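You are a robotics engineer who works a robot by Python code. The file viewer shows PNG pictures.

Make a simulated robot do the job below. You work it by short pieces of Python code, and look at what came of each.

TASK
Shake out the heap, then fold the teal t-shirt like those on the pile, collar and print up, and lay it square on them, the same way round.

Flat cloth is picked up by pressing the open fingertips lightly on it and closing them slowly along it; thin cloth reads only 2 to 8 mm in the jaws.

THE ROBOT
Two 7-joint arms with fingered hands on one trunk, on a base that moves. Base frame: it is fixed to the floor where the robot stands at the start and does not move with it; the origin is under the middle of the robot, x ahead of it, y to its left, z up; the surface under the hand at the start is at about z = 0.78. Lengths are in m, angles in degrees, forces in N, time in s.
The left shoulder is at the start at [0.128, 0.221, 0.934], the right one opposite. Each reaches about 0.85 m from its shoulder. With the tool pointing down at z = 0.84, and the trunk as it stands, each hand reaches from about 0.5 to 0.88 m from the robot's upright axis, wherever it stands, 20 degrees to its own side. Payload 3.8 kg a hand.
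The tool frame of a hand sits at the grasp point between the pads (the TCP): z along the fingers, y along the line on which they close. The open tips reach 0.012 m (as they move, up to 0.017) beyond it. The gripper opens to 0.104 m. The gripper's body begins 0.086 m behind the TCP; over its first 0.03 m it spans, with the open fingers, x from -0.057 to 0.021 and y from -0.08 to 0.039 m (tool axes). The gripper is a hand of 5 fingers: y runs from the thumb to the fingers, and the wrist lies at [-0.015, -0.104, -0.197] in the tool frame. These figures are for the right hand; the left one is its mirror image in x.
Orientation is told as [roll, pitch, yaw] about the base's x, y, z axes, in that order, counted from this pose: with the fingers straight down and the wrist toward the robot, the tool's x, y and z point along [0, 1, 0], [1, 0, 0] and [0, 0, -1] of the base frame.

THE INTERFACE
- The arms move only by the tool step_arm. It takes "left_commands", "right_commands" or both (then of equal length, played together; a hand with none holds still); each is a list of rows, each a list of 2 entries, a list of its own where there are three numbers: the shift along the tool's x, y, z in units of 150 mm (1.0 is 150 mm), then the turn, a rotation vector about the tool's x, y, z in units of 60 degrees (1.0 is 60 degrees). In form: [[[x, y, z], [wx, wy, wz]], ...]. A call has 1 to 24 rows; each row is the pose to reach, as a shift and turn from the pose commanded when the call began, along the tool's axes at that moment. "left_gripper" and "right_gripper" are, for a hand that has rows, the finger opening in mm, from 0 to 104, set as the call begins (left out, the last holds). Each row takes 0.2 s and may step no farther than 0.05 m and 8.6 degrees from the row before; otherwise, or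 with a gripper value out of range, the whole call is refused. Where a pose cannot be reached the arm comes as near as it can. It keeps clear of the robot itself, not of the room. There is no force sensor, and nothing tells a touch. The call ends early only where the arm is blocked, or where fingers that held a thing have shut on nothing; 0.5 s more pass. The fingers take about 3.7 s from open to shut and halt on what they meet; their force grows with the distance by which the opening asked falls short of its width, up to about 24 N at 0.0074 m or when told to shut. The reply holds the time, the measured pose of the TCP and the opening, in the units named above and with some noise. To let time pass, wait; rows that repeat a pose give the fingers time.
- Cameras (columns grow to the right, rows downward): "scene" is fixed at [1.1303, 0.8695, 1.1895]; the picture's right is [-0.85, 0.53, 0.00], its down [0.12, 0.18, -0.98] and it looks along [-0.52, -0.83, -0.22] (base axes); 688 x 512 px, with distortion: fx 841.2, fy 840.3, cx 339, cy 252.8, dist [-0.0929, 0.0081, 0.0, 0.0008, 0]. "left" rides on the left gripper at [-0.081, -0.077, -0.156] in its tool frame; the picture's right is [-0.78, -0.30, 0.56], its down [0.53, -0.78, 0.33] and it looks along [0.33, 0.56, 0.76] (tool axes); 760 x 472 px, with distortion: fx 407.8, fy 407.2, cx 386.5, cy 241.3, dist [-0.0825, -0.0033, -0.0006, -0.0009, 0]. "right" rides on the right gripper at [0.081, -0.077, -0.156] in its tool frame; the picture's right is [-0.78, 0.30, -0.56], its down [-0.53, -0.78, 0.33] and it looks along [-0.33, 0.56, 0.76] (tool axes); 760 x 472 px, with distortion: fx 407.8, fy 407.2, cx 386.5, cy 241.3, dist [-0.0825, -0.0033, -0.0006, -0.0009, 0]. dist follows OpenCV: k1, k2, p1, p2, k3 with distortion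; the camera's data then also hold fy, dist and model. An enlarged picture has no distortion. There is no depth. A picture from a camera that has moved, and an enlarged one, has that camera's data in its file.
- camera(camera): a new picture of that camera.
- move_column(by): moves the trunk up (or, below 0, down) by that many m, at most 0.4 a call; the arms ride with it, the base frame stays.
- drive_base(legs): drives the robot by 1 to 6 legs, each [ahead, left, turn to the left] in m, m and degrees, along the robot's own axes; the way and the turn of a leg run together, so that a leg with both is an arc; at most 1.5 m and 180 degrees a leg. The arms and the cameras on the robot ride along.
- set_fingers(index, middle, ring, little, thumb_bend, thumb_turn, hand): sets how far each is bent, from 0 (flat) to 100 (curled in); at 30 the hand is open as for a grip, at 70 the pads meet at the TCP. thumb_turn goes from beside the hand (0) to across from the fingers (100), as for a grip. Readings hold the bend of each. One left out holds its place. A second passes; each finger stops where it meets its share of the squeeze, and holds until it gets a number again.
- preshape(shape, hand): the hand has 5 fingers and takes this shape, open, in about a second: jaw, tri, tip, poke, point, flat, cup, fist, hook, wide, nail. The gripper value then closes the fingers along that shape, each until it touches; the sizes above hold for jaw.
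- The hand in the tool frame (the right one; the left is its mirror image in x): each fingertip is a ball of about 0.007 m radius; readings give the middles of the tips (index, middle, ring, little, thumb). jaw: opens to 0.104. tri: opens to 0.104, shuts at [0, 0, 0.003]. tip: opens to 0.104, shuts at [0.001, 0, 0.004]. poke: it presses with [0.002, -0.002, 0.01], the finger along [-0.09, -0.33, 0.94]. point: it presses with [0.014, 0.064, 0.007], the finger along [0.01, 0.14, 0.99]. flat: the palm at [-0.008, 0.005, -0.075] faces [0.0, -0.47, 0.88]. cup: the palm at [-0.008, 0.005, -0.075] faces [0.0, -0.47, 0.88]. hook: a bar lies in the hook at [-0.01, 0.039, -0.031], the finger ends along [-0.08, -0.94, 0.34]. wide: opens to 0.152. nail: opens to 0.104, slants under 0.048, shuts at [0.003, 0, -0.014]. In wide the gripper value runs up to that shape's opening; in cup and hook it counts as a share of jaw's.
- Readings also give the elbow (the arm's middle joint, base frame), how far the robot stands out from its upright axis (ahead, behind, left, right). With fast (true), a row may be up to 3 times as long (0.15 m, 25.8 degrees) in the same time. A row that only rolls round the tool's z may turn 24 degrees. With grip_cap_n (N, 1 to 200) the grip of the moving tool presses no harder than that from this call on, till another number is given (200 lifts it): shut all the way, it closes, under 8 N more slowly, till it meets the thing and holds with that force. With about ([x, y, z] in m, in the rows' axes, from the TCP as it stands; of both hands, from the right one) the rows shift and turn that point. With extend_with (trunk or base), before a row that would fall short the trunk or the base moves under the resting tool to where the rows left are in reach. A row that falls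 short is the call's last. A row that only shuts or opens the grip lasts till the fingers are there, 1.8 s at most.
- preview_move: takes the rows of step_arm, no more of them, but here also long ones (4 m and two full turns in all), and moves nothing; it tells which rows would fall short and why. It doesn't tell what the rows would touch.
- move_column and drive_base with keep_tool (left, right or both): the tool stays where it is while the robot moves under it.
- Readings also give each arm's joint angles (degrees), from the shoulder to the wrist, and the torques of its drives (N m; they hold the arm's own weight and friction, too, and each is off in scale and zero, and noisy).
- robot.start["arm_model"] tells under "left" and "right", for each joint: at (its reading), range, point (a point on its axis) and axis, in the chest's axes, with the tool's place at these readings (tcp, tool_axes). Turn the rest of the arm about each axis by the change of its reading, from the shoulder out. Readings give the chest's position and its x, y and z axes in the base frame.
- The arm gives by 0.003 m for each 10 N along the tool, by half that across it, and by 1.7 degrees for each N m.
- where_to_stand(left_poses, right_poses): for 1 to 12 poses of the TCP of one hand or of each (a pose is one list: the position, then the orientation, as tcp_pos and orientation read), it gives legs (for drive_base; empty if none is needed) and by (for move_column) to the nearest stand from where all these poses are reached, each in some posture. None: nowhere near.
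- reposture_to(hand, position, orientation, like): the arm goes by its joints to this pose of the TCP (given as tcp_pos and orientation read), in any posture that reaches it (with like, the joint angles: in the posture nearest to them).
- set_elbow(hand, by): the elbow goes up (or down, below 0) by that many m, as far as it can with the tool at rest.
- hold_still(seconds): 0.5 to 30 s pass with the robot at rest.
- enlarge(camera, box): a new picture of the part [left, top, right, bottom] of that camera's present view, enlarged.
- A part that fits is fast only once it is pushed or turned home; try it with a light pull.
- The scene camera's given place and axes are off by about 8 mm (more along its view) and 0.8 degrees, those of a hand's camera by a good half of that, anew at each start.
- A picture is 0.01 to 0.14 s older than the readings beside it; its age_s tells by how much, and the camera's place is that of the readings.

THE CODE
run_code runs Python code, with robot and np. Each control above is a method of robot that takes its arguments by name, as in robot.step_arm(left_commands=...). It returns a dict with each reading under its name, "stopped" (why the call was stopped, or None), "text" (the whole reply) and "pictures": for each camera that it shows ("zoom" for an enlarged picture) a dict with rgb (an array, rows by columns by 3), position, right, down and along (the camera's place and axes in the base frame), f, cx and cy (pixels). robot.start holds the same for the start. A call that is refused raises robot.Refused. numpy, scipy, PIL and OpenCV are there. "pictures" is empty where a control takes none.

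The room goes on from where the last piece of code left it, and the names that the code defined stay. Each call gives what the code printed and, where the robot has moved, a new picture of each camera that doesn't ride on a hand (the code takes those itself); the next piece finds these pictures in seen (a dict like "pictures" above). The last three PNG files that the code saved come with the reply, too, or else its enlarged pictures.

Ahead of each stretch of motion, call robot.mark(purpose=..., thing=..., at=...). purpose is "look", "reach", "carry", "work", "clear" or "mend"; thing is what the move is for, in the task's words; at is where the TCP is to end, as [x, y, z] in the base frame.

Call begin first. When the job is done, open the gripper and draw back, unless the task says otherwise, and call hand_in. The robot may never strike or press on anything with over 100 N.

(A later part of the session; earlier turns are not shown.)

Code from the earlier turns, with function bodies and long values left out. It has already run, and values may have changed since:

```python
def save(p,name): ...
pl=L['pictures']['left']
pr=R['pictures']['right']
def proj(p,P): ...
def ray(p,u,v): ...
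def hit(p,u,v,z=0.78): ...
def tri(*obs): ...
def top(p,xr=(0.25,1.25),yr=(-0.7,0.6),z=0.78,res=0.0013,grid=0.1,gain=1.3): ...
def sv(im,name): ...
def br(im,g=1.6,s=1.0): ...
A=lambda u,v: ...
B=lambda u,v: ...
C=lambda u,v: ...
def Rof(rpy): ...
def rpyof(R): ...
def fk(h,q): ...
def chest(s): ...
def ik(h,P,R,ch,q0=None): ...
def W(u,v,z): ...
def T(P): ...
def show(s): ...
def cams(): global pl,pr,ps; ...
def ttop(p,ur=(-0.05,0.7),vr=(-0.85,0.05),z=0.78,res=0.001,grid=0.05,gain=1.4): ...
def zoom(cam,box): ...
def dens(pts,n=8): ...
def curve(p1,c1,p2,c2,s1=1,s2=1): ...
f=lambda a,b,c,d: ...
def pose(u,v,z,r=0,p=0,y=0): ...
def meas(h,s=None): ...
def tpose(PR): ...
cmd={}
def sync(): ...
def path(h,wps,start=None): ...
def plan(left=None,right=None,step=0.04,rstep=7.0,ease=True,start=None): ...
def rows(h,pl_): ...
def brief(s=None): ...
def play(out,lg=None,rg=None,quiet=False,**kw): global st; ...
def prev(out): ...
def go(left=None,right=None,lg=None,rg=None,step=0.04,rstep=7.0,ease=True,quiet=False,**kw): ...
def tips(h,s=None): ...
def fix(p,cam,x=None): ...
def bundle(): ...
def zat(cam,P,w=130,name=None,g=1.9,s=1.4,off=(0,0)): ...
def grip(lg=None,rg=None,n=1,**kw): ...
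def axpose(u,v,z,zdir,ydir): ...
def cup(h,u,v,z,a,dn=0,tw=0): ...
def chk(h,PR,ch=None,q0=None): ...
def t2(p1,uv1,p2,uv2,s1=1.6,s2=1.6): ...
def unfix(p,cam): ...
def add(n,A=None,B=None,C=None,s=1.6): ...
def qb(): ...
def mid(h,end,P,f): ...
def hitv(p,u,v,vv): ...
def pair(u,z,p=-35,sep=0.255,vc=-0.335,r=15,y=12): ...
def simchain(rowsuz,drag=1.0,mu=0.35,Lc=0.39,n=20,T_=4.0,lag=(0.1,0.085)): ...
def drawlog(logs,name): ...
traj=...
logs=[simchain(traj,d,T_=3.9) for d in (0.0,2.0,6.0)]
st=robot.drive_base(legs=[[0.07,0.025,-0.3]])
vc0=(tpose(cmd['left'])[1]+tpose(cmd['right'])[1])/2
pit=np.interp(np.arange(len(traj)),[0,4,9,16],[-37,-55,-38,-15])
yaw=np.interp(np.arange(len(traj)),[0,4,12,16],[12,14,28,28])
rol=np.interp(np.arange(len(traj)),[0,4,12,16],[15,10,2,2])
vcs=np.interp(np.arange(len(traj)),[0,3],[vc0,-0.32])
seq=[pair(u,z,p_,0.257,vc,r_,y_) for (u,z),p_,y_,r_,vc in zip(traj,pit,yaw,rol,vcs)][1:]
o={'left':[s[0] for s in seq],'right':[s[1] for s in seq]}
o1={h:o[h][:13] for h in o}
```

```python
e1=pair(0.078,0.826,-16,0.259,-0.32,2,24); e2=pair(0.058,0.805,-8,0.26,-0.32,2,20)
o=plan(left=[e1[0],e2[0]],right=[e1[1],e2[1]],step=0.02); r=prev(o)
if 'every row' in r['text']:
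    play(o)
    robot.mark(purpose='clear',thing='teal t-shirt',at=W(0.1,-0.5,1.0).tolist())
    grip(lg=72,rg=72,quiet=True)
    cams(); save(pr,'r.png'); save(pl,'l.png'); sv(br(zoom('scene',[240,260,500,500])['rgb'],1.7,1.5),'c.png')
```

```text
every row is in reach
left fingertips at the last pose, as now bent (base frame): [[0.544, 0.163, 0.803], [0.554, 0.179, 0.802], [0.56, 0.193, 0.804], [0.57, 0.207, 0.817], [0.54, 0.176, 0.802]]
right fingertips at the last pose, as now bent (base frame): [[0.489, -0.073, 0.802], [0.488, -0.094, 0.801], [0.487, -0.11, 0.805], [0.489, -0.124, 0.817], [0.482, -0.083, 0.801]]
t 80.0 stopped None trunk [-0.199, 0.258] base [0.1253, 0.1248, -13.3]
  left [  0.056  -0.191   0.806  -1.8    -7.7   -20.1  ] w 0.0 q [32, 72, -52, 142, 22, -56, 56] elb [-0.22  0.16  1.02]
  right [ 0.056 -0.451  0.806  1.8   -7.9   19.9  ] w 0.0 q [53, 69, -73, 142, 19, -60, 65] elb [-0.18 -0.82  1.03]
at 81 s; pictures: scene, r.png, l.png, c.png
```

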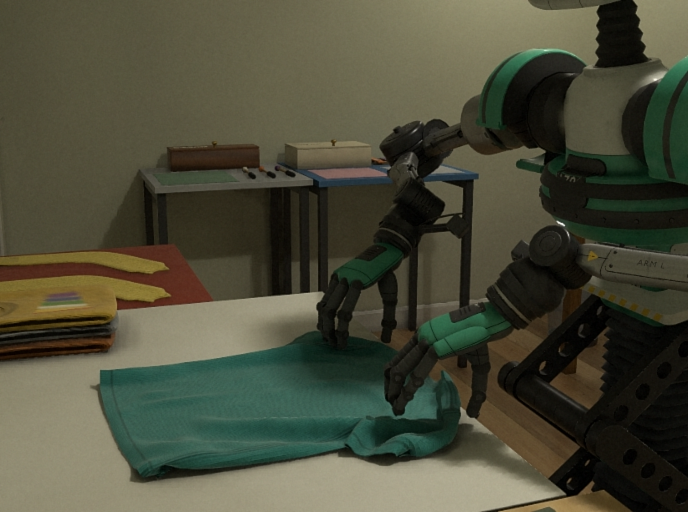

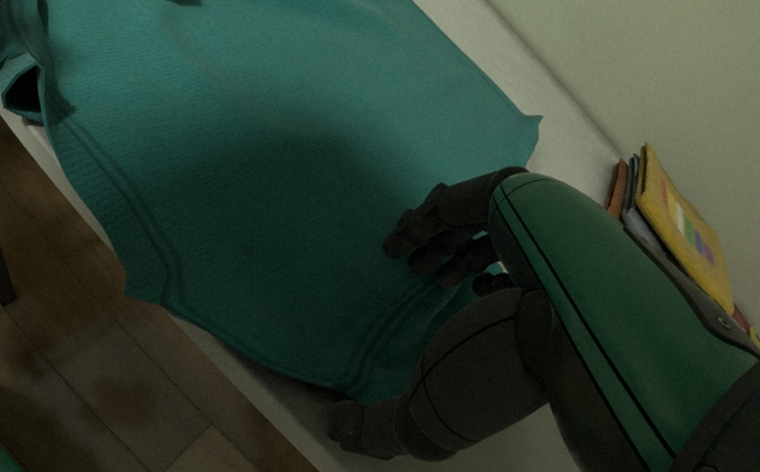

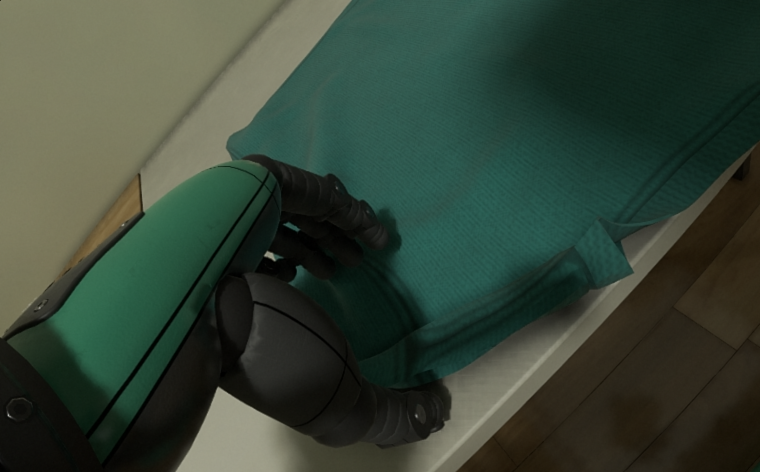

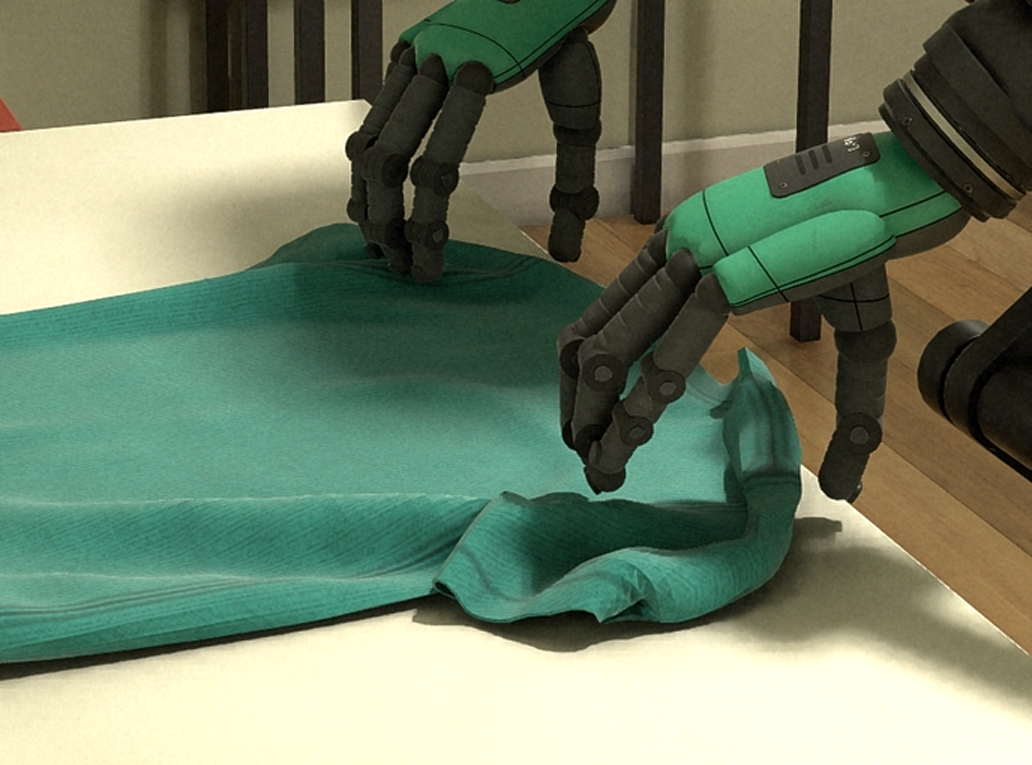

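```python
e1=pair(0.062,0.87,-8,0.27,-0.32,2,20); e2=pair(0.14,1.05,0,0.38,-0.32,2,20)
o=plan(left=[e1[0],e2[0]],right=[e1[1],e2[1]],step=0.04); r=prev(o)
if 'every row' in r['text']:
    play(o,lg=45,rg=45)
    cams(); sv(ttop(fix(pl,'left'),(-0.05,0.55),(-0.65,0.0),z=0.786,res=0.0007,gain=1.8),'a.png'); sv(ttop(fix(pr,'right'),(-0.05,0.55),(-0.65,0.0),z=0.786,res=0.0007,gain=1.8),'b.png')
    sv(br(zoom('scene',[80,280,490,500])['rgb'],1.7,1.6),'c.png')
```

```text
left hand would fall short: row 2, 3, 4 (row 2: joint 4 at its end (1 is at the shoulder); short by 0.04 m and 0.0 degrees; another posture of the arm reaches the last pose; with extend_with the robot looks for a place from which the rows are in reach)
right hand would fall short: row 2, 3, 4 (row 2: joint 4 at its end (1 is at the shoulder); short by 0.037 m and 0.0 degrees; another posture of the arm reaches the last pose; with extend_with the robot looks for a place from which the rows are in reach)
left fingertips at the last pose, as now bent (base frame): [[0.671, 0.181, 1.047], [0.681, 0.195, 1.047], [0.691, 0.209, 1.05], [0.7, 0.221, 1.063], [0.602, 0.234, 1.048]]
right fingertips at
at 81 s; pictures: scene
```

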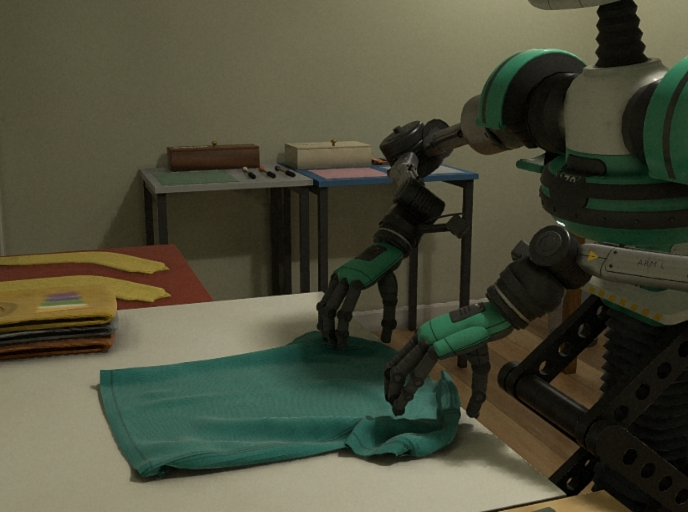

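```python
e0=pair(0.06,0.835,0,0.262,-0.32,2,20); e1=pair(0.10,0.90,3,0.29,-0.32,2,20); e2=pair(0.16,1.05,0,0.38,-0.32,2,20)
o=plan(left=[e0[0],e1[0],e2[0]],right=[e0[1],e1[1],e2[1]],step=0.04); r=prev(o)
def views(ur=(-0.05,0.55),vr=(-0.65,0.0),z=0.786,box=[80,280,490,500],res=0.0007):
    cams(); sv(ttop(fix(pl,'left'),ur,vr,z=z,res=res,gain=1.8),'a.png'); sv(ttop(fix(pr,'right'),ur,vr,z=z,res=res,gain=1.8),'b.png')
    global zs
    zs=fix(zoom('scene',box),'scene'); sv(br(zs['rgb'],1.7,1.6),'c.png')
if 'every row' in r['text']:
    play(o); views()
```

```text
every row is in reach
left fingertips at the last pose, as now bent (base frame): [[0.691, 0.176, 1.047], [0.7, 0.19, 1.047], [0.71, 0.204, 1.05], [0.72, 0.216, 1.063], [0.622, 0.229, 1.048]]
right fingertips at the last pose, as now bent (base frame): [[0.611, -0.153, 1.047], [0.613, -0.17, 1.047], [0.615, -0.187, 1.05], [0.615, -0.202, 1.062], [0.525, -0.169, 1.048]]
t 83.7 stopped None trunk [-0.199, 0.258] base [0.1253, 0.1248, -13.3]
  left [  0.159  -0.131   1.051  -2.2     0.2   -20.1  ] w 0.0745 q [73, 58, -36, 117, 74, -91, 28] elb [-0.12  0.12  1.06]
  right [ 0.159 -0.51   1.051  2.     0.4   20.2  ] w 0.0715 q [88, 60, -53, 118, 77, -85, 34] elb [-0.11 -0.8   1.1 ]
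at 84 s; pictures: scene, a.png, b.png, c.png
```

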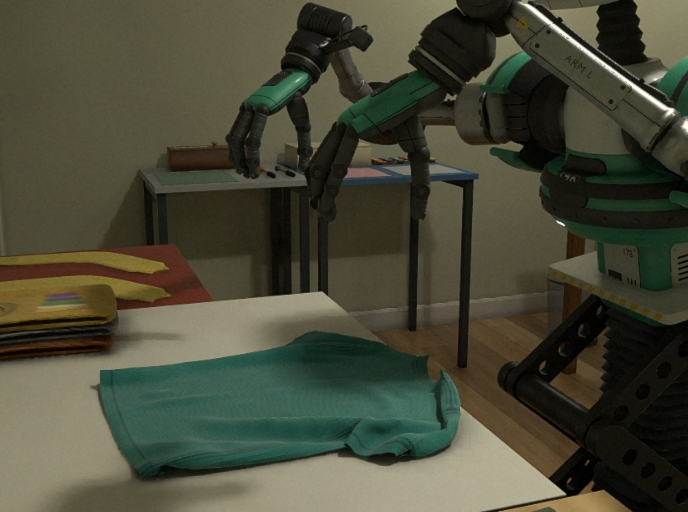

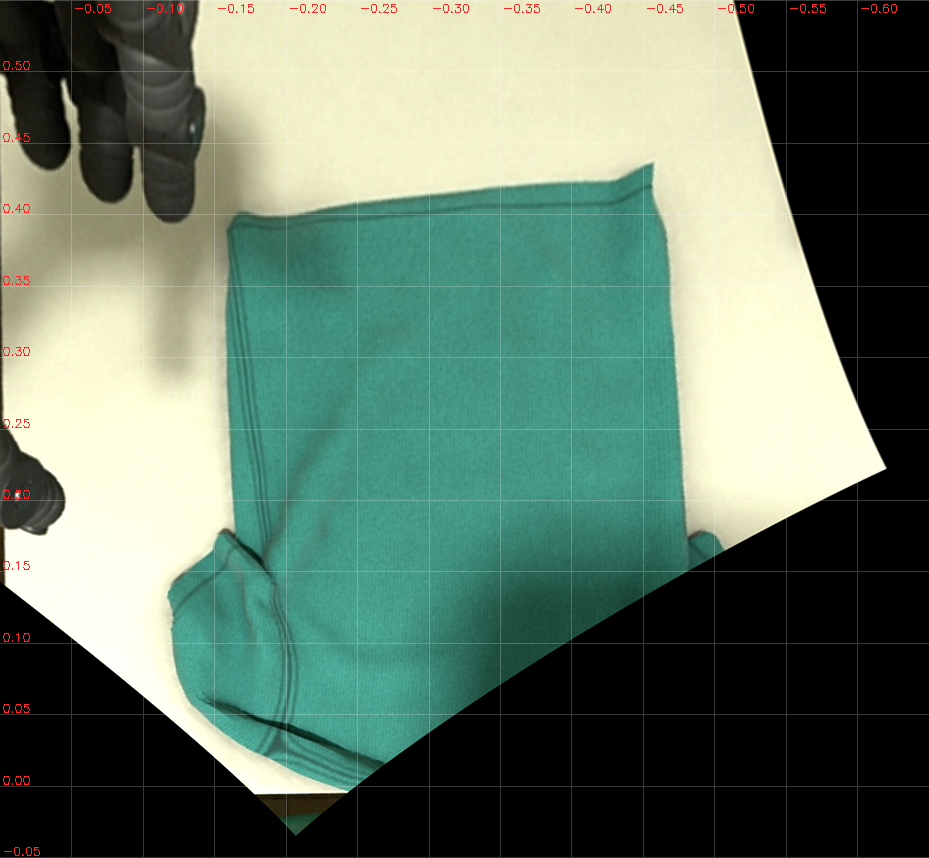

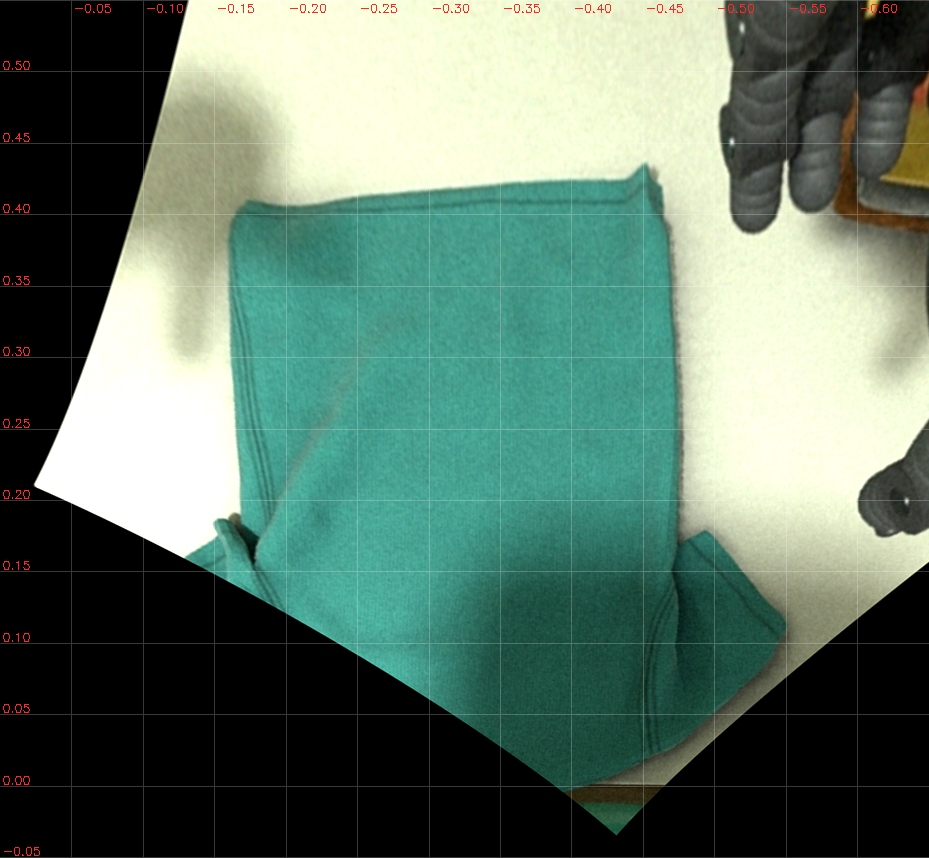

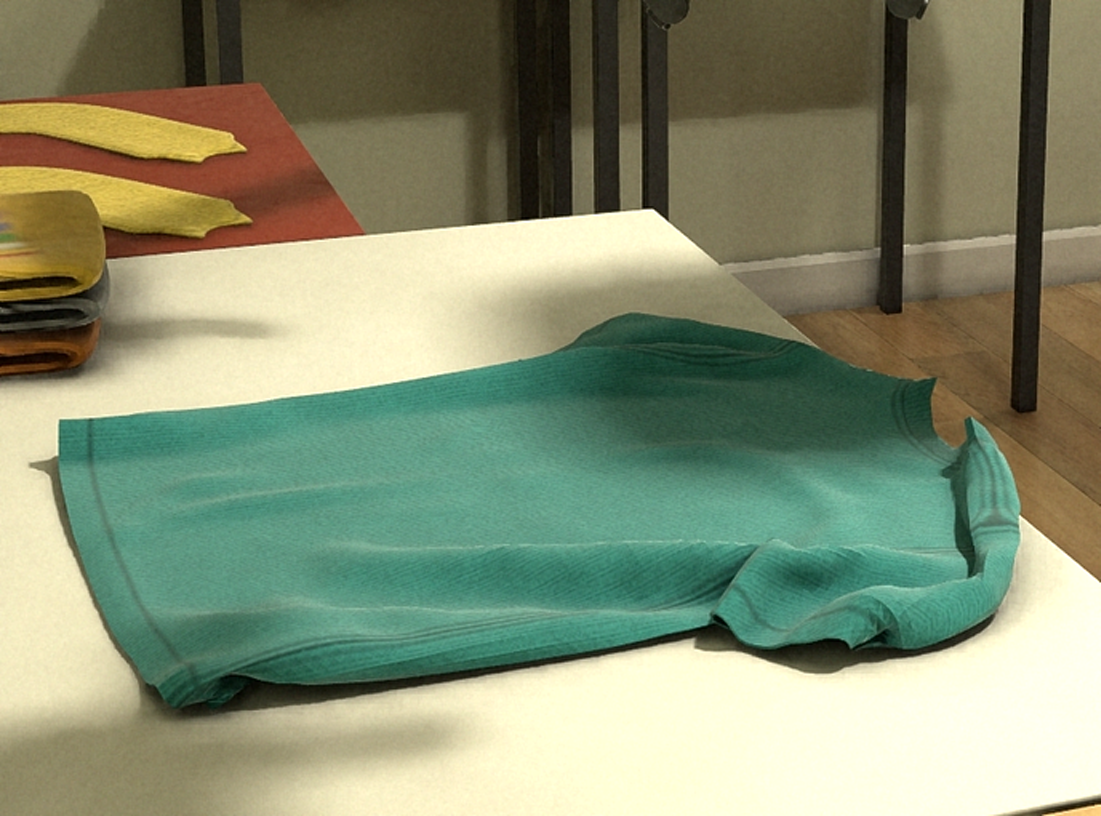

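```python
a=zat('left',W(0.08,-0.19,0.79),130,'a.png',g=2.0,s=1.6); c=zat('scene',W(0.08,-0.2,0.79),75,'c.png',g=2.0,s=1.6); c2=zat('scene',W(0.385,-0.17,0.79),57,'b.png',g=2.0,s=1.2)
```

```text
at 84 s; pictures: a.png, c.png, b.png
```

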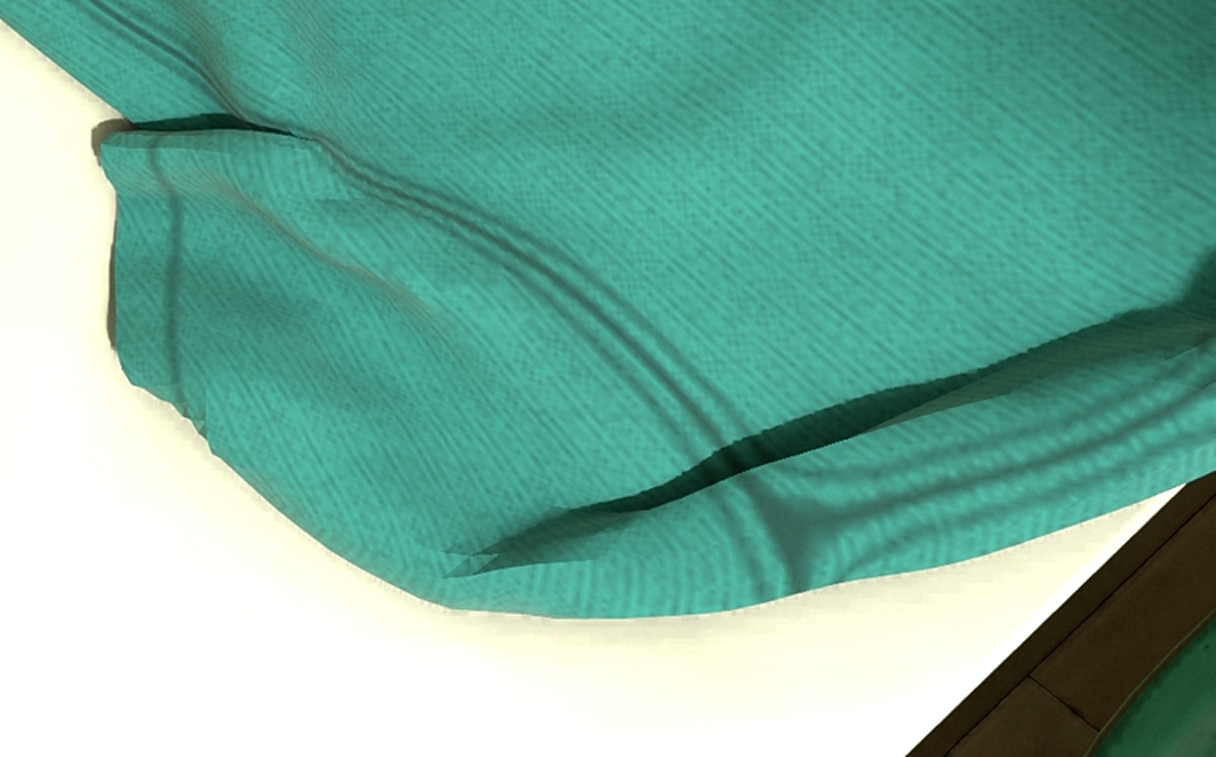

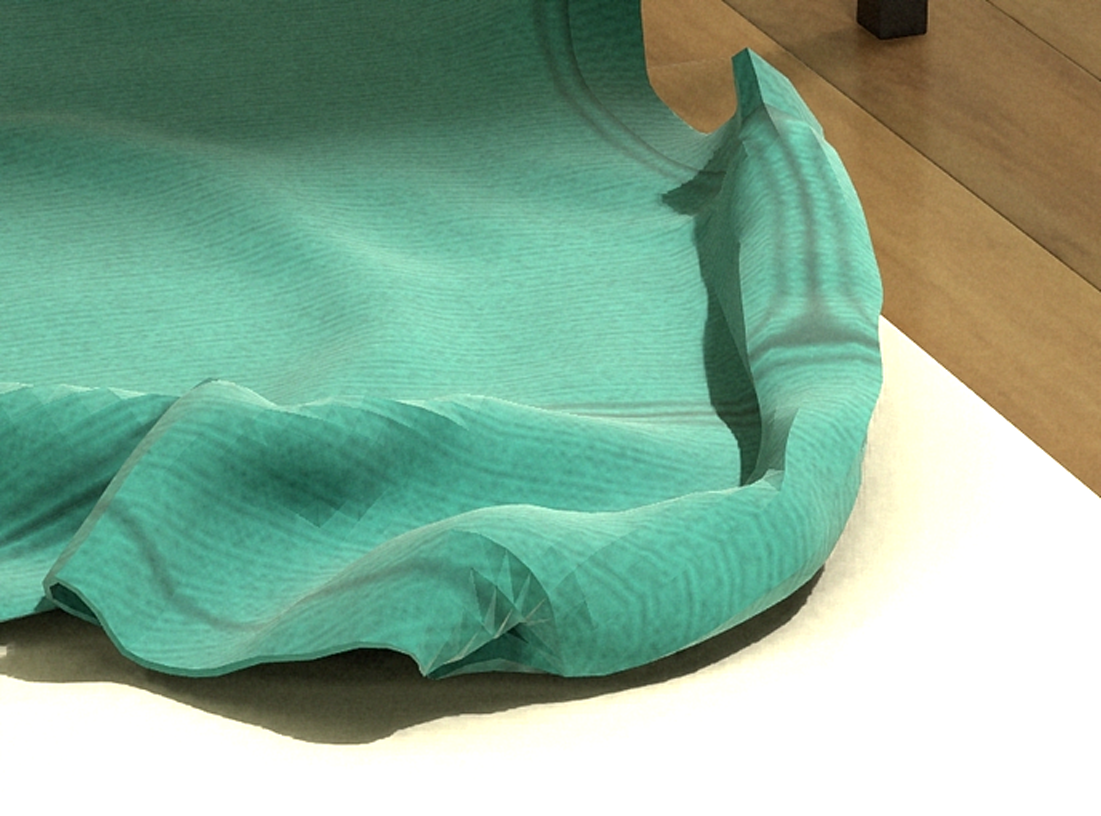

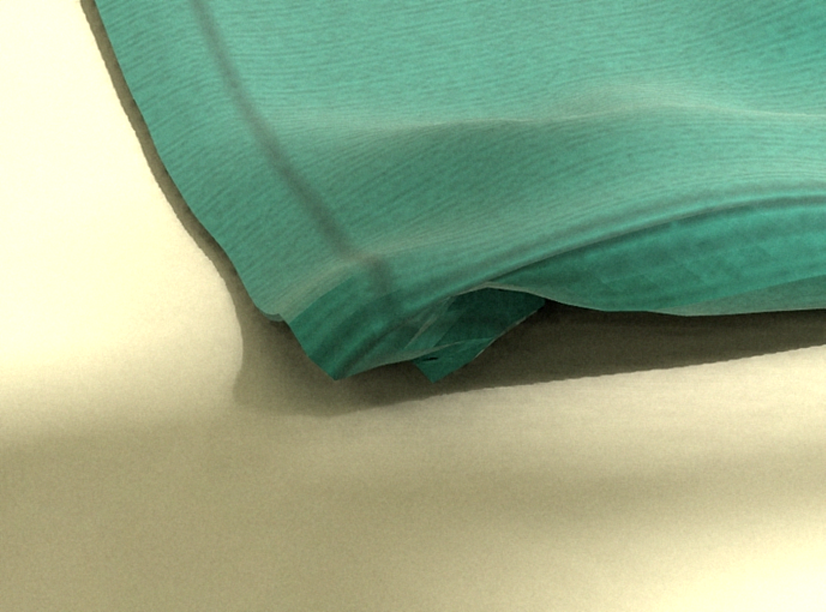

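```python
print('junction',t2(a,(790,535),c,(812,335)),'pleat',t2(a,(742,472),c,(752,365)),'base',t2(a,(722,432),c,(700,411)))
print('sleeve pit corner',t2(a,(103,138),c,(52,580)),'sleeve tip',t2(a,(132,383),c,(428,678)))
for uv in [(748,48),(790,125)]: print(hitv(c,uv[0]/1.6,uv[1]/1.6,-0.275))
def tippose(h,tip,r,p,y,off):
    P,R=pose(0,0,0,r,p,y); return W(*tip)-R@np.array(off),R
off=[0.004,0.033,0.004]
b0=tippose('left',(0.075,-0.235,0.83),0,18,-20,off); b1_=tippose('left',(0.062,-0.238,0.792),0,20,-20,off); b2_=tippose('left',(0.03,-0.228,0.791),0,22,-20,off); b3=tippose('left',(-0.002,-0.217,0.792),0,24,-20,off)
h0=pose(0.22,-0.33,0.86,0,0,55); h1=pose(0.22,-0.32,0.790,0,0,58)
for w in (b0,b3): chk('left',w)
chk('right',h1)
o1=plan(left=[pose(0.09,-0.19,0.92,0,10,-20),b0],right=[h0,h1],step=0.04); prev(o1)
o2=plan(left=[b1_,b2_,b3],step=0.015,start={'left':b0}); prev({'left':o1['left']+o2['left'],'right':o1['right']+[h1]*len(o2['left'])})
```

```text
junction (array([ 0.0321, -0.1934,  0.7992]), np.float64(0.0039)) pleat (array([ 0.0425, -0.1966,  0.7939]), np.float64(0.0028)) base (array([ 0.0493, -0.2009,  0.7848]), np.float64(0.0031))
sleeve pit corner (array([ 0.1783, -0.1581,  0.7922]), np.float64(0.0032)) sleeve tip (array([ 0.1337, -0.1183,  0.7883]), np.float64(0.0024))
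[ 0.0095 -0.275   0.8179]
[ 0.0006 -0.275   0.8023]
left [  0.05  -0.23   0.84   0.    18.   -20.  ] q [ 57  49 -57 131  53 -93  48] err 0.000 0.0 elb [-0.12  0.09  0.99] wr [ 0.01 -0.2   1.06]
left [ -0.03  -0.21   0.81   0.    24.   -20.  ] q [ 49  56 -60 140  52 -93  53] err 0.000 0.0 elb [-0.15  0.11  0.98] wr [-0.04 -0.19  1.03]
right [ 0.22 -0.32  0.79  0.    0.   58.  ] q [ 71  28 -72  86  67 -54  -5] err 0.000 0.0 elb [-0.04 -0.67  0.99] wr [ 0.18 -0.42  0.99]
every row is in reach
left fingertips at the last pose, as now bent (base frame): [[0.554, 0.11, 0.828], [0.563, 0.124, 0.828], [0.574, 0.137, 0.831], [0.586, 0.146, 0.843], [0.488, 0.16, 0.856]]
right fingertips at the last pose, as now bent (base frame): [[0.699, 0.041, 0.787], [0.711, 0.028, 0.787], [0.723, 0.016, 0.791], [0.732, 0.006, 0.803], [0.641, -0.025, 0.788]]
every row is in reach
left fingertips at the last pose, as now bent (base frame): [[0.483, 0.145, 0.789], [0.492, 0.16, 0.789], [0.504, 0.172, 0.792], [0.517, 0.181, 0.804], [0.42, 0.194, 0.825]]
right fingertips at the last pose, as now bent (base frame): [[0.699, 0.041, 0.787], [0.711, 0.028, 0.787], [0.723, 0.016, 0.791], [0.732, 0.006, 0.803], [0.641, -0.025, 0.788]]
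at 84 s; pictures: scene
```

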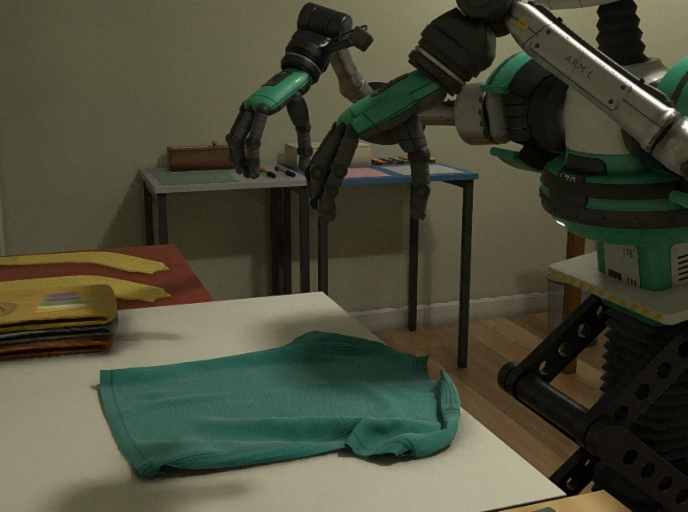

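```python
robot.mark(purpose='work',thing='smooth the rolled shoulder of the teal t-shirt',at=b3[0].tolist())
o1=plan(left=[pose(0.09,-0.19,0.92,0,10,-20),b0],right=[pose(0.22,-0.33,0.86,0,0,55),pose(0.22,-0.32,0.791,0,0,58)],step=0.036)
play(o1,lg=50,rg=42); print(st['right_joint torques'],st['left_joint torques'])
play(plan(left=[b1_,b2_,b3],step=0.014)); print(st['right_joint torques'],st['left_joint torques'])
cams(); save(pl,'l.png'); save(pr,'r.png'); c=zat('scene',W(0.08,-0.22,0.80),90,'c.png',g=2.0,s=1.5)
```

```text
t 86.9 stopped None trunk [-0.199, 0.258] base [0.1253, 0.1248, -13.3]
  left [  0.044  -0.229   0.845   0.     17.9   -19.9  ] w 0.0504 q [57, 49, -57, 131, 53, -93, 49] elb [-0.12  0.09  0.99]
  right [ 0.219 -0.32   0.792 -0.3    0.    57.9  ] w 0.0423 q [71, 28, -73, 86, 67, -54, -4] elb [-0.04 -0.67  1.  ]
[14.43, 0.12, 6.2, 2.24, -0.09, 0.47, -0.05] [9.8, 2.15, 6.38, 1.59, -0.33, 0.43, -0.09]
t 89.3 stopped None trunk [-0.199, 0.258] base [0.1253, 0.1248, -13.3]
  left [ -0.031  -0.211   0.809   0.     23.7   -19.9  ] w 0.0504 q [51, 56, -61, 141, 52, -92, 54] elb [-0.15  0.12  0.99]
  right [ 0.218 -0.32   0.793 -0.3    0.1   57.9  ] w 0.0426 q [71, 28, -73, 86, 67, -54, -4] elb [-0.04 -0.67  1.  ]
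[14.32, 1.06, 6.65, 2.08, -0.14, 0.51, -0.09] [7.91, 3.94, 5.46, 2.21, -0.29, 0.35, -0.02]
at 89 s; pictures: scene, l.png, r.png, c.png
```

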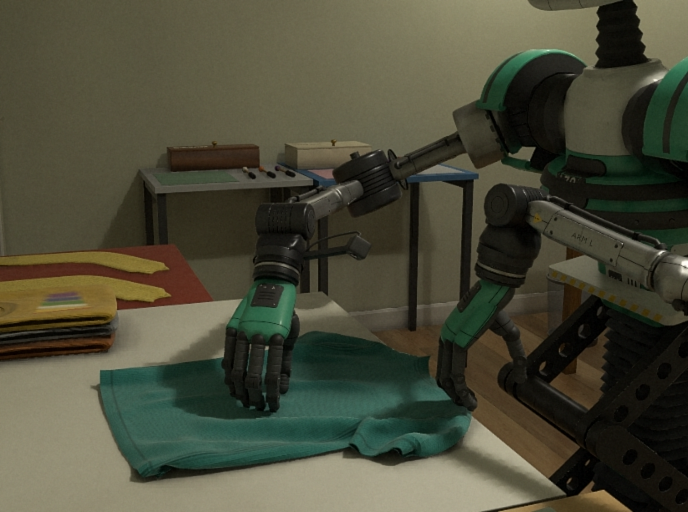

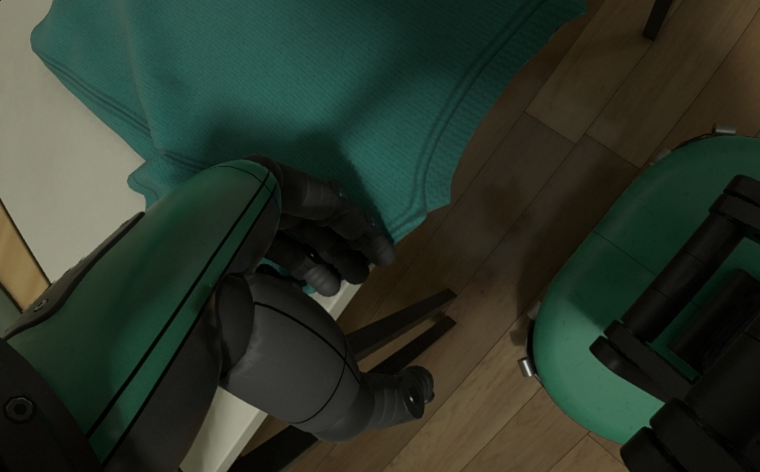

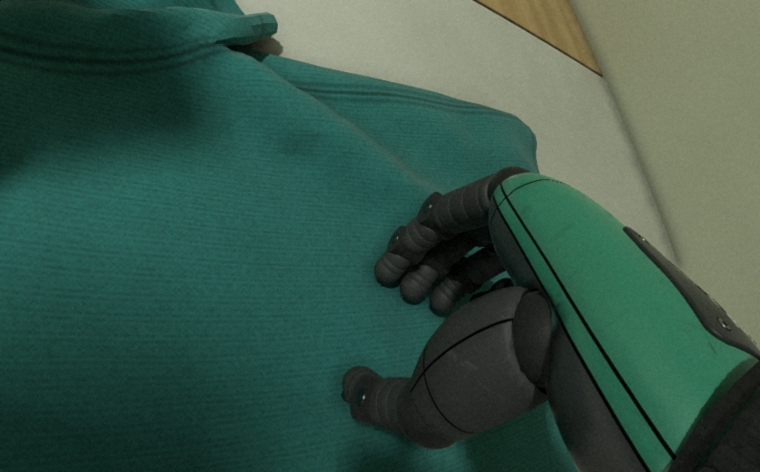

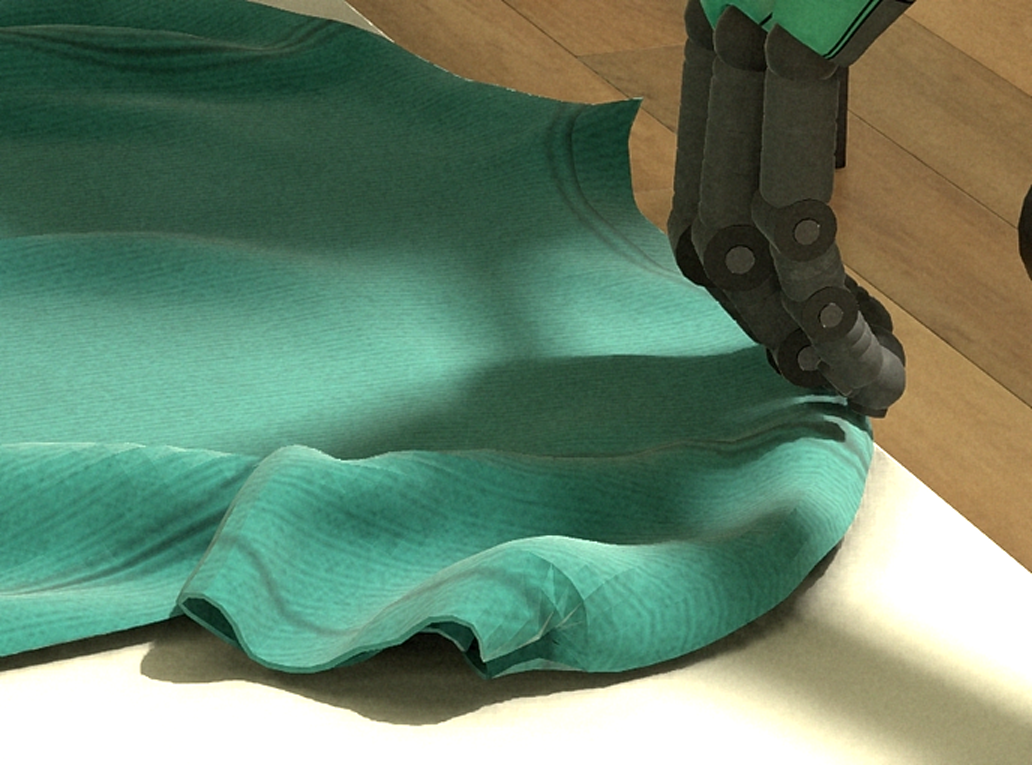

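```python
Lw=[(-0.015,-0.208,0.835,0,24,-20),(0.07,-0.14,0.89,3,12,-30),(0.25,-0.11,0.91,8,0,-50),(0.36,-0.16,0.86,12,-6,-63),(0.372,-0.17,0.83,12,-6,-65)]
Rw=[(0.22,-0.325,0.815,0,0,58),(0.215,-0.35,0.85,0,0,60),(0.17,-0.30,0.87,0,0,68),(0.13,-0.18,0.86,0,3,76),(0.12,-0.14,0.835,0,4,78)]
o1=plan(left=Lw,right=Rw,step=0.04); print(len(o1['left'])); prev(o1)
st0={h:o1[h][-1] for h in o1}
o2=plan(left=[(0.372,-0.17,0.79,12,-6,-65),(0.375,-0.22,0.83,12,-6,-65),(0.378,-0.265,0.805,12,10,-65)],right=[(0.12,-0.135,0.79,0,4,78),(0.123,-0.23,0.88,0,-5,78),(0.127,-0.33,0.805,0,-25,78)],start=st0)
prev({h:o1[h]+o2[h] for h in o1})
chk('left',Lw[-1]); chk('left',(0.378,-0.265,0.805,12,10,-65)); chk('right',Rw[-1]);
```

```text
15
every row is in reach
left fingertips at the last pose, as now bent (base frame): [[0.857, 0.083, 0.829], [0.873, 0.087, 0.833], [0.888, 0.09, 0.84], [0.899, 0.092, 0.855], [0.849, 0.148, 0.825]]
right fingertips at the last pose, as now bent (base frame): [[0.624, 0.232, 0.83], [0.639, 0.225, 0.83], [0.655, 0.219, 0.834], [0.67, 0.214, 0.846], [0.605, 0.178, 0.835]]
every row is in reach
left fingertips at the last pose, as now bent (base frame): [[0.84, -0.009, 0.795], [0.856, -0.006, 0.799], [0.872, -0.005, 0.806], [0.884, -0.007, 0.82], [0.833, 0.055, 0.809]]
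right fingertips at the last pose, as now bent (base frame): [[0.586, 0.045, 0.814], [0.601, 0.038, 0.814], [0.616, 0.03, 0.818], [0.628, 0.02, 0.83], [0.569, -0.004, 0.791]]
left [  0.37  -0.17   0.83  12.    -6.   -65.  ] q [ 73  25 -49  49  82 -59 -61] err 0.000 0.0 elb [-0.03 -0.01  1.01] wr [ 0.3  -0.07  1.01]
left [  0.38  -0.26   0.8   12.    10.   -65.  ] q [ 87  -5 -54  12  68 -60 -62] err 0.000 0.1 elb [ 0.   -0.16  1.07] wr [ 0.32 -0.21  1.02]
right [ 0.12 -0.14  0.84  0.    4.   78.  ] q [ 79   2 -79  79  71 -62  -5] err 0.000 0.0 elb [-0.   -0.54  1.02] wr [ 0.12 -0.23  1.04]
at 89 s; pictures: scene
```

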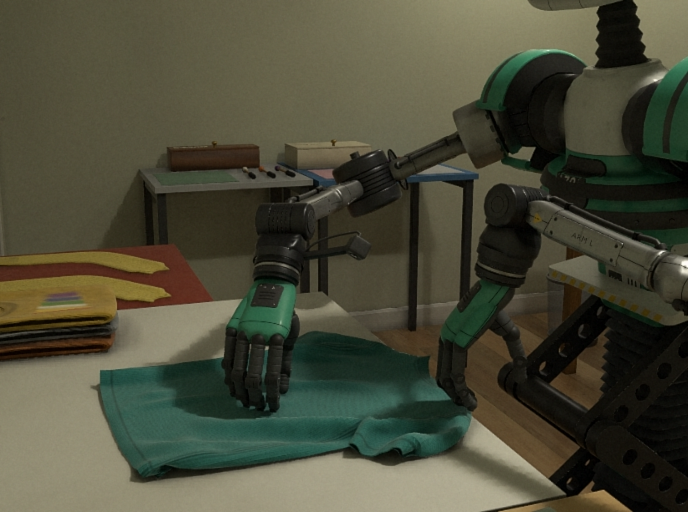

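```python
Lw=[(-0.015,-0.208,0.835,0,24,-20),(0.07,-0.14,0.89,3,12,-30),(0.25,-0.11,0.91,10,0,-50),(0.36,-0.16,0.86,15,-6,-63),(0.370,-0.17,0.83,15,-6,-65)]
robot.mark(purpose='reach',thing='left hem corner and sleeve of the teal t-shirt',at=W(0.372,-0.17,0.79).tolist())
play(plan(left=Lw,right=Rw,step=0.04),lg=36,rg=36)
cams(); a=zat('left',W(0.375,-0.17,0.79),150,'a.png',g=2.0,s=1.5); b=zat('right',W(0.12,-0.135,0.79),150,'b.png',g=2.0,s=1.5)
sv(np.hstack([ttop(fix(pl,'left'),(0.25,0.47),(-0.32,-0.08),z=0.787,res=0.0004,gain=2,grid=0.02),ttop(fix(pr,'right'),(0.0,0.22),(-0.30,-0.06),z=0.79,res=0.0004,gain=2,grid=0.02)]),'c.png')
```

```text
OFF left 0.3327130008241121 46.31869405925807
OFF right 0.22814494417668096 18.92381408550158
time_s: 90.6
left_tcp_pos: [0.5381, 0.206, 0.8803]
left_orientation: [1.9, 15.7, -40.6]
left_width: 0.0359
left_shape: jaw
left_bend: [57.0, 57.0, 56.0, 56.0, 56.0, 100.0]
left_fingertips: [[-0.0057, 0.0243, 0.0041], [0.0114, 0.0243, 0.004], [0.0276, 0.0258, -0.0003], [0.0436, 0.027, -0.0127], [0.0004, -0.0233, 0.002]]
left_joint angles: [56.3, 66.2, -48.4, 136.9, 65.4, -85.5, 34.4]
left_joint torques: [8.72, 4.28, 6.37, 0.49, -0.4, 0.37, 0.01]
left_elbow: [0.4051, 0.55, 1.037]
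right_tcp_pos: [0.6647, -0.0186, 0.8433]
right_orientation: [0.0, 0.0, 45.9]
right_width: 0.0331
right_shape: jaw
right_bend: [56.0, 56.0, 56.0, 56.0, 57.0, 100.0]
right_fingertips: [[0.0059, 0.0252, 0.004], [-0.0111, 0.0246, 0.0045], [-0.0282, 0.0257, -0.0001], [-0.0433, 0.0278, -0.0119], [-0.0002, -0.0254, 0.003]]
right_joint angles: [74.3, 32.8, -68.8, 91.4, 72.8, -59.8, -6.9]
right_joint torques: [15.98, 0.11,
t 90.6 stopped stopped in row 4 (right hand): the held thing left the tool; the commanded pose is now the measured one trunk [-0.198, 0.258] base [0.1253, 0.1248, -13.3]
  left [  0.041  -0.158   0.88    1.9    15.7   -27.   ] w 0.0359 q [56, 66, -48, 137, 65, -86, 34] elb [-0.17  0.15  1.04]
  right [ 0.217 -0.346  0.843  0.     0.    59.5  ] w 0.0331 q [74, 33, -69, 91, 73, -60, -7] elb [-0.04 -0.69  1.01]
at 91 s; pictures: scene, a.png, b.png, c.png
```

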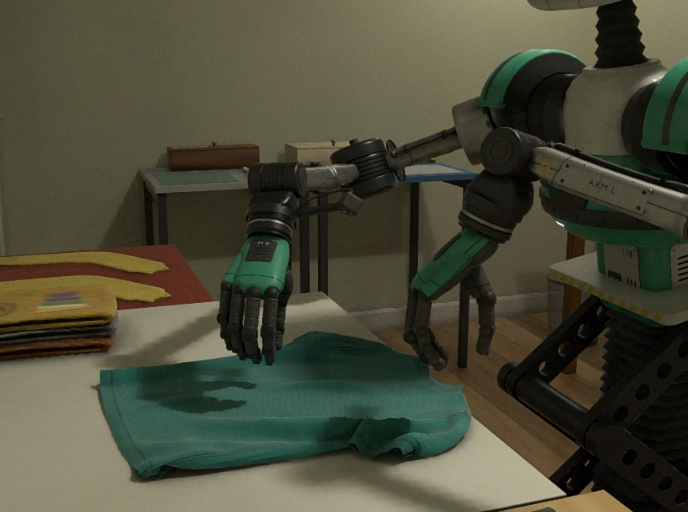

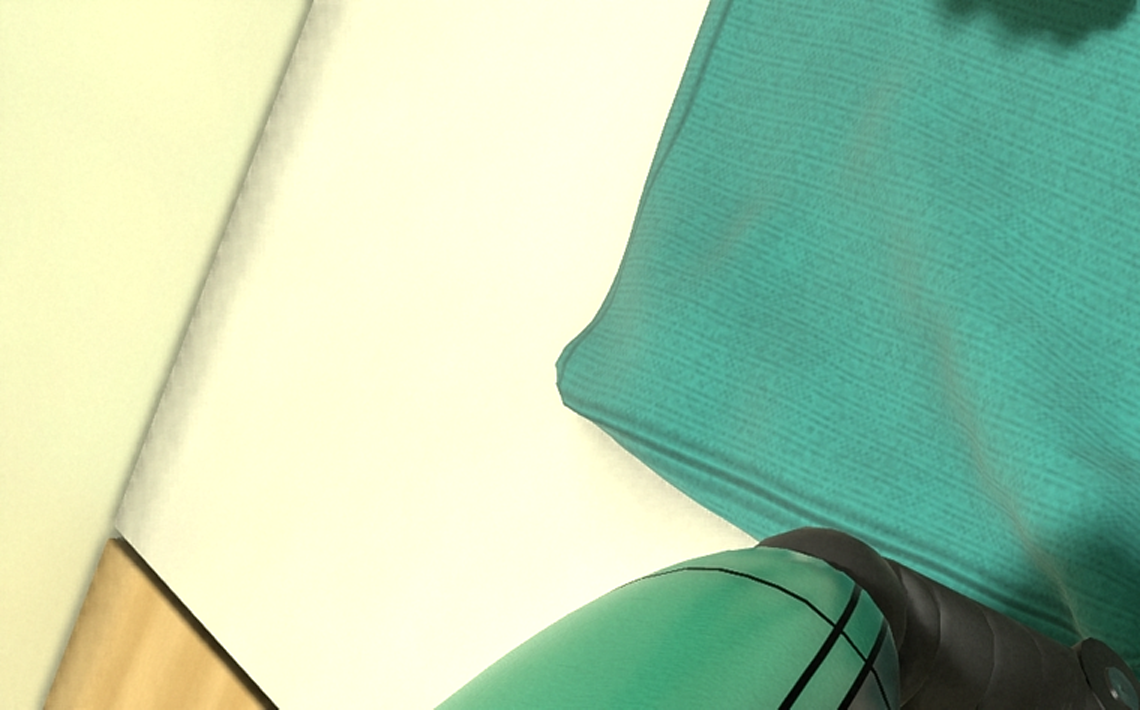

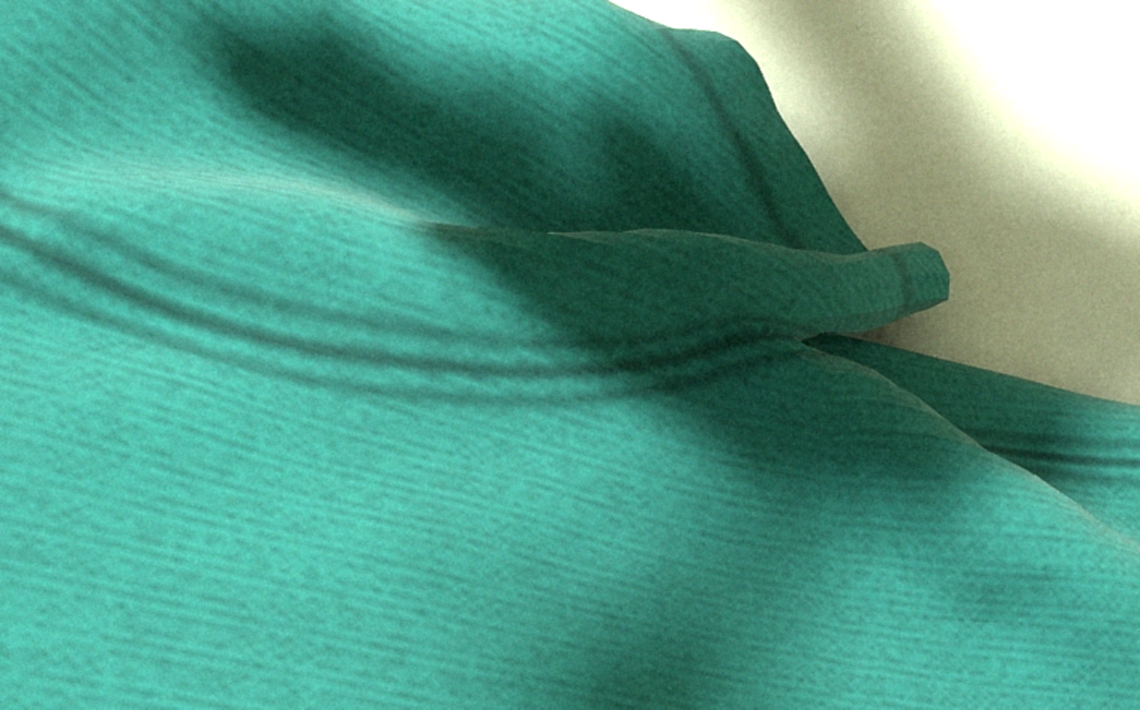

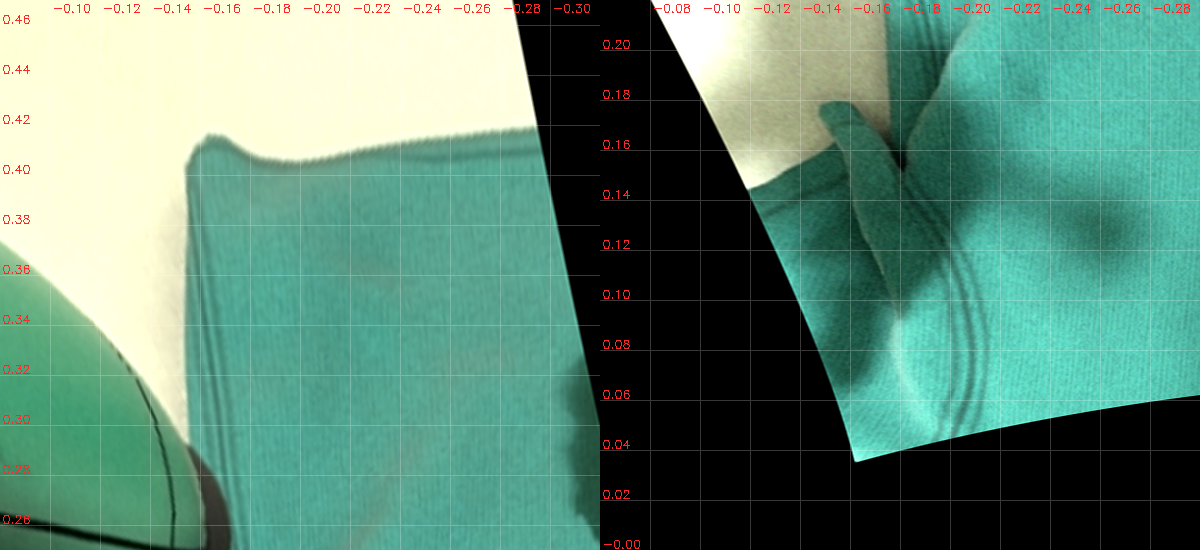

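```python
Lw=[(0.25,-0.11,0.91,10,0,-50),(0.36,-0.16,0.86,15,-6,-63),(0.370,-0.17,0.83,15,-6,-65)]
Rw=[(0.17,-0.30,0.87,0,0,68),(0.13,-0.18,0.86,0,3,76),(0.118,-0.135,0.835,0,4,78)]
play(plan(left=Lw,right=Rw,step=0.04))
cams(); a=zat('left',W(0.375,-0.17,0.79),150,'a.png',g=2.0,s=1.5); b=zat('right',W(0.12,-0.135,0.79),150,'b.png',g=2.0,s=1.5)
sv(np.hstack([ttop(fix(pl,'left'),(0.25,0.47),(-0.32,-0.08),z=0.787,res=0.0004,gain=2,grid=0.02),ttop(fix(pr,'right'),(0.0,0.22),(-0.30,-0.06),z=0.79,res=0.0004,gain=2,grid=0.02)]),'c.png')
```

```text
t 93.5 stopped None trunk [-0.198, 0.258] base [0.1253, 0.1248, -13.3]
  left [  0.37  -0.17   0.83  15.    -6.2  -64.8 ] w 0.0359 q [70, 27, -47, 56, 78, -57, -59] elb [-0.04 -0.    1.  ]
  right [ 0.118 -0.134  0.835  0.     4.2   78.   ] w 0.0331 q [78, 1, -78, 78, 69, -64, -5] elb [-0.01 -0.53  1.02]
at 94 s; pictures: scene, a.png, b.png, c.png
```

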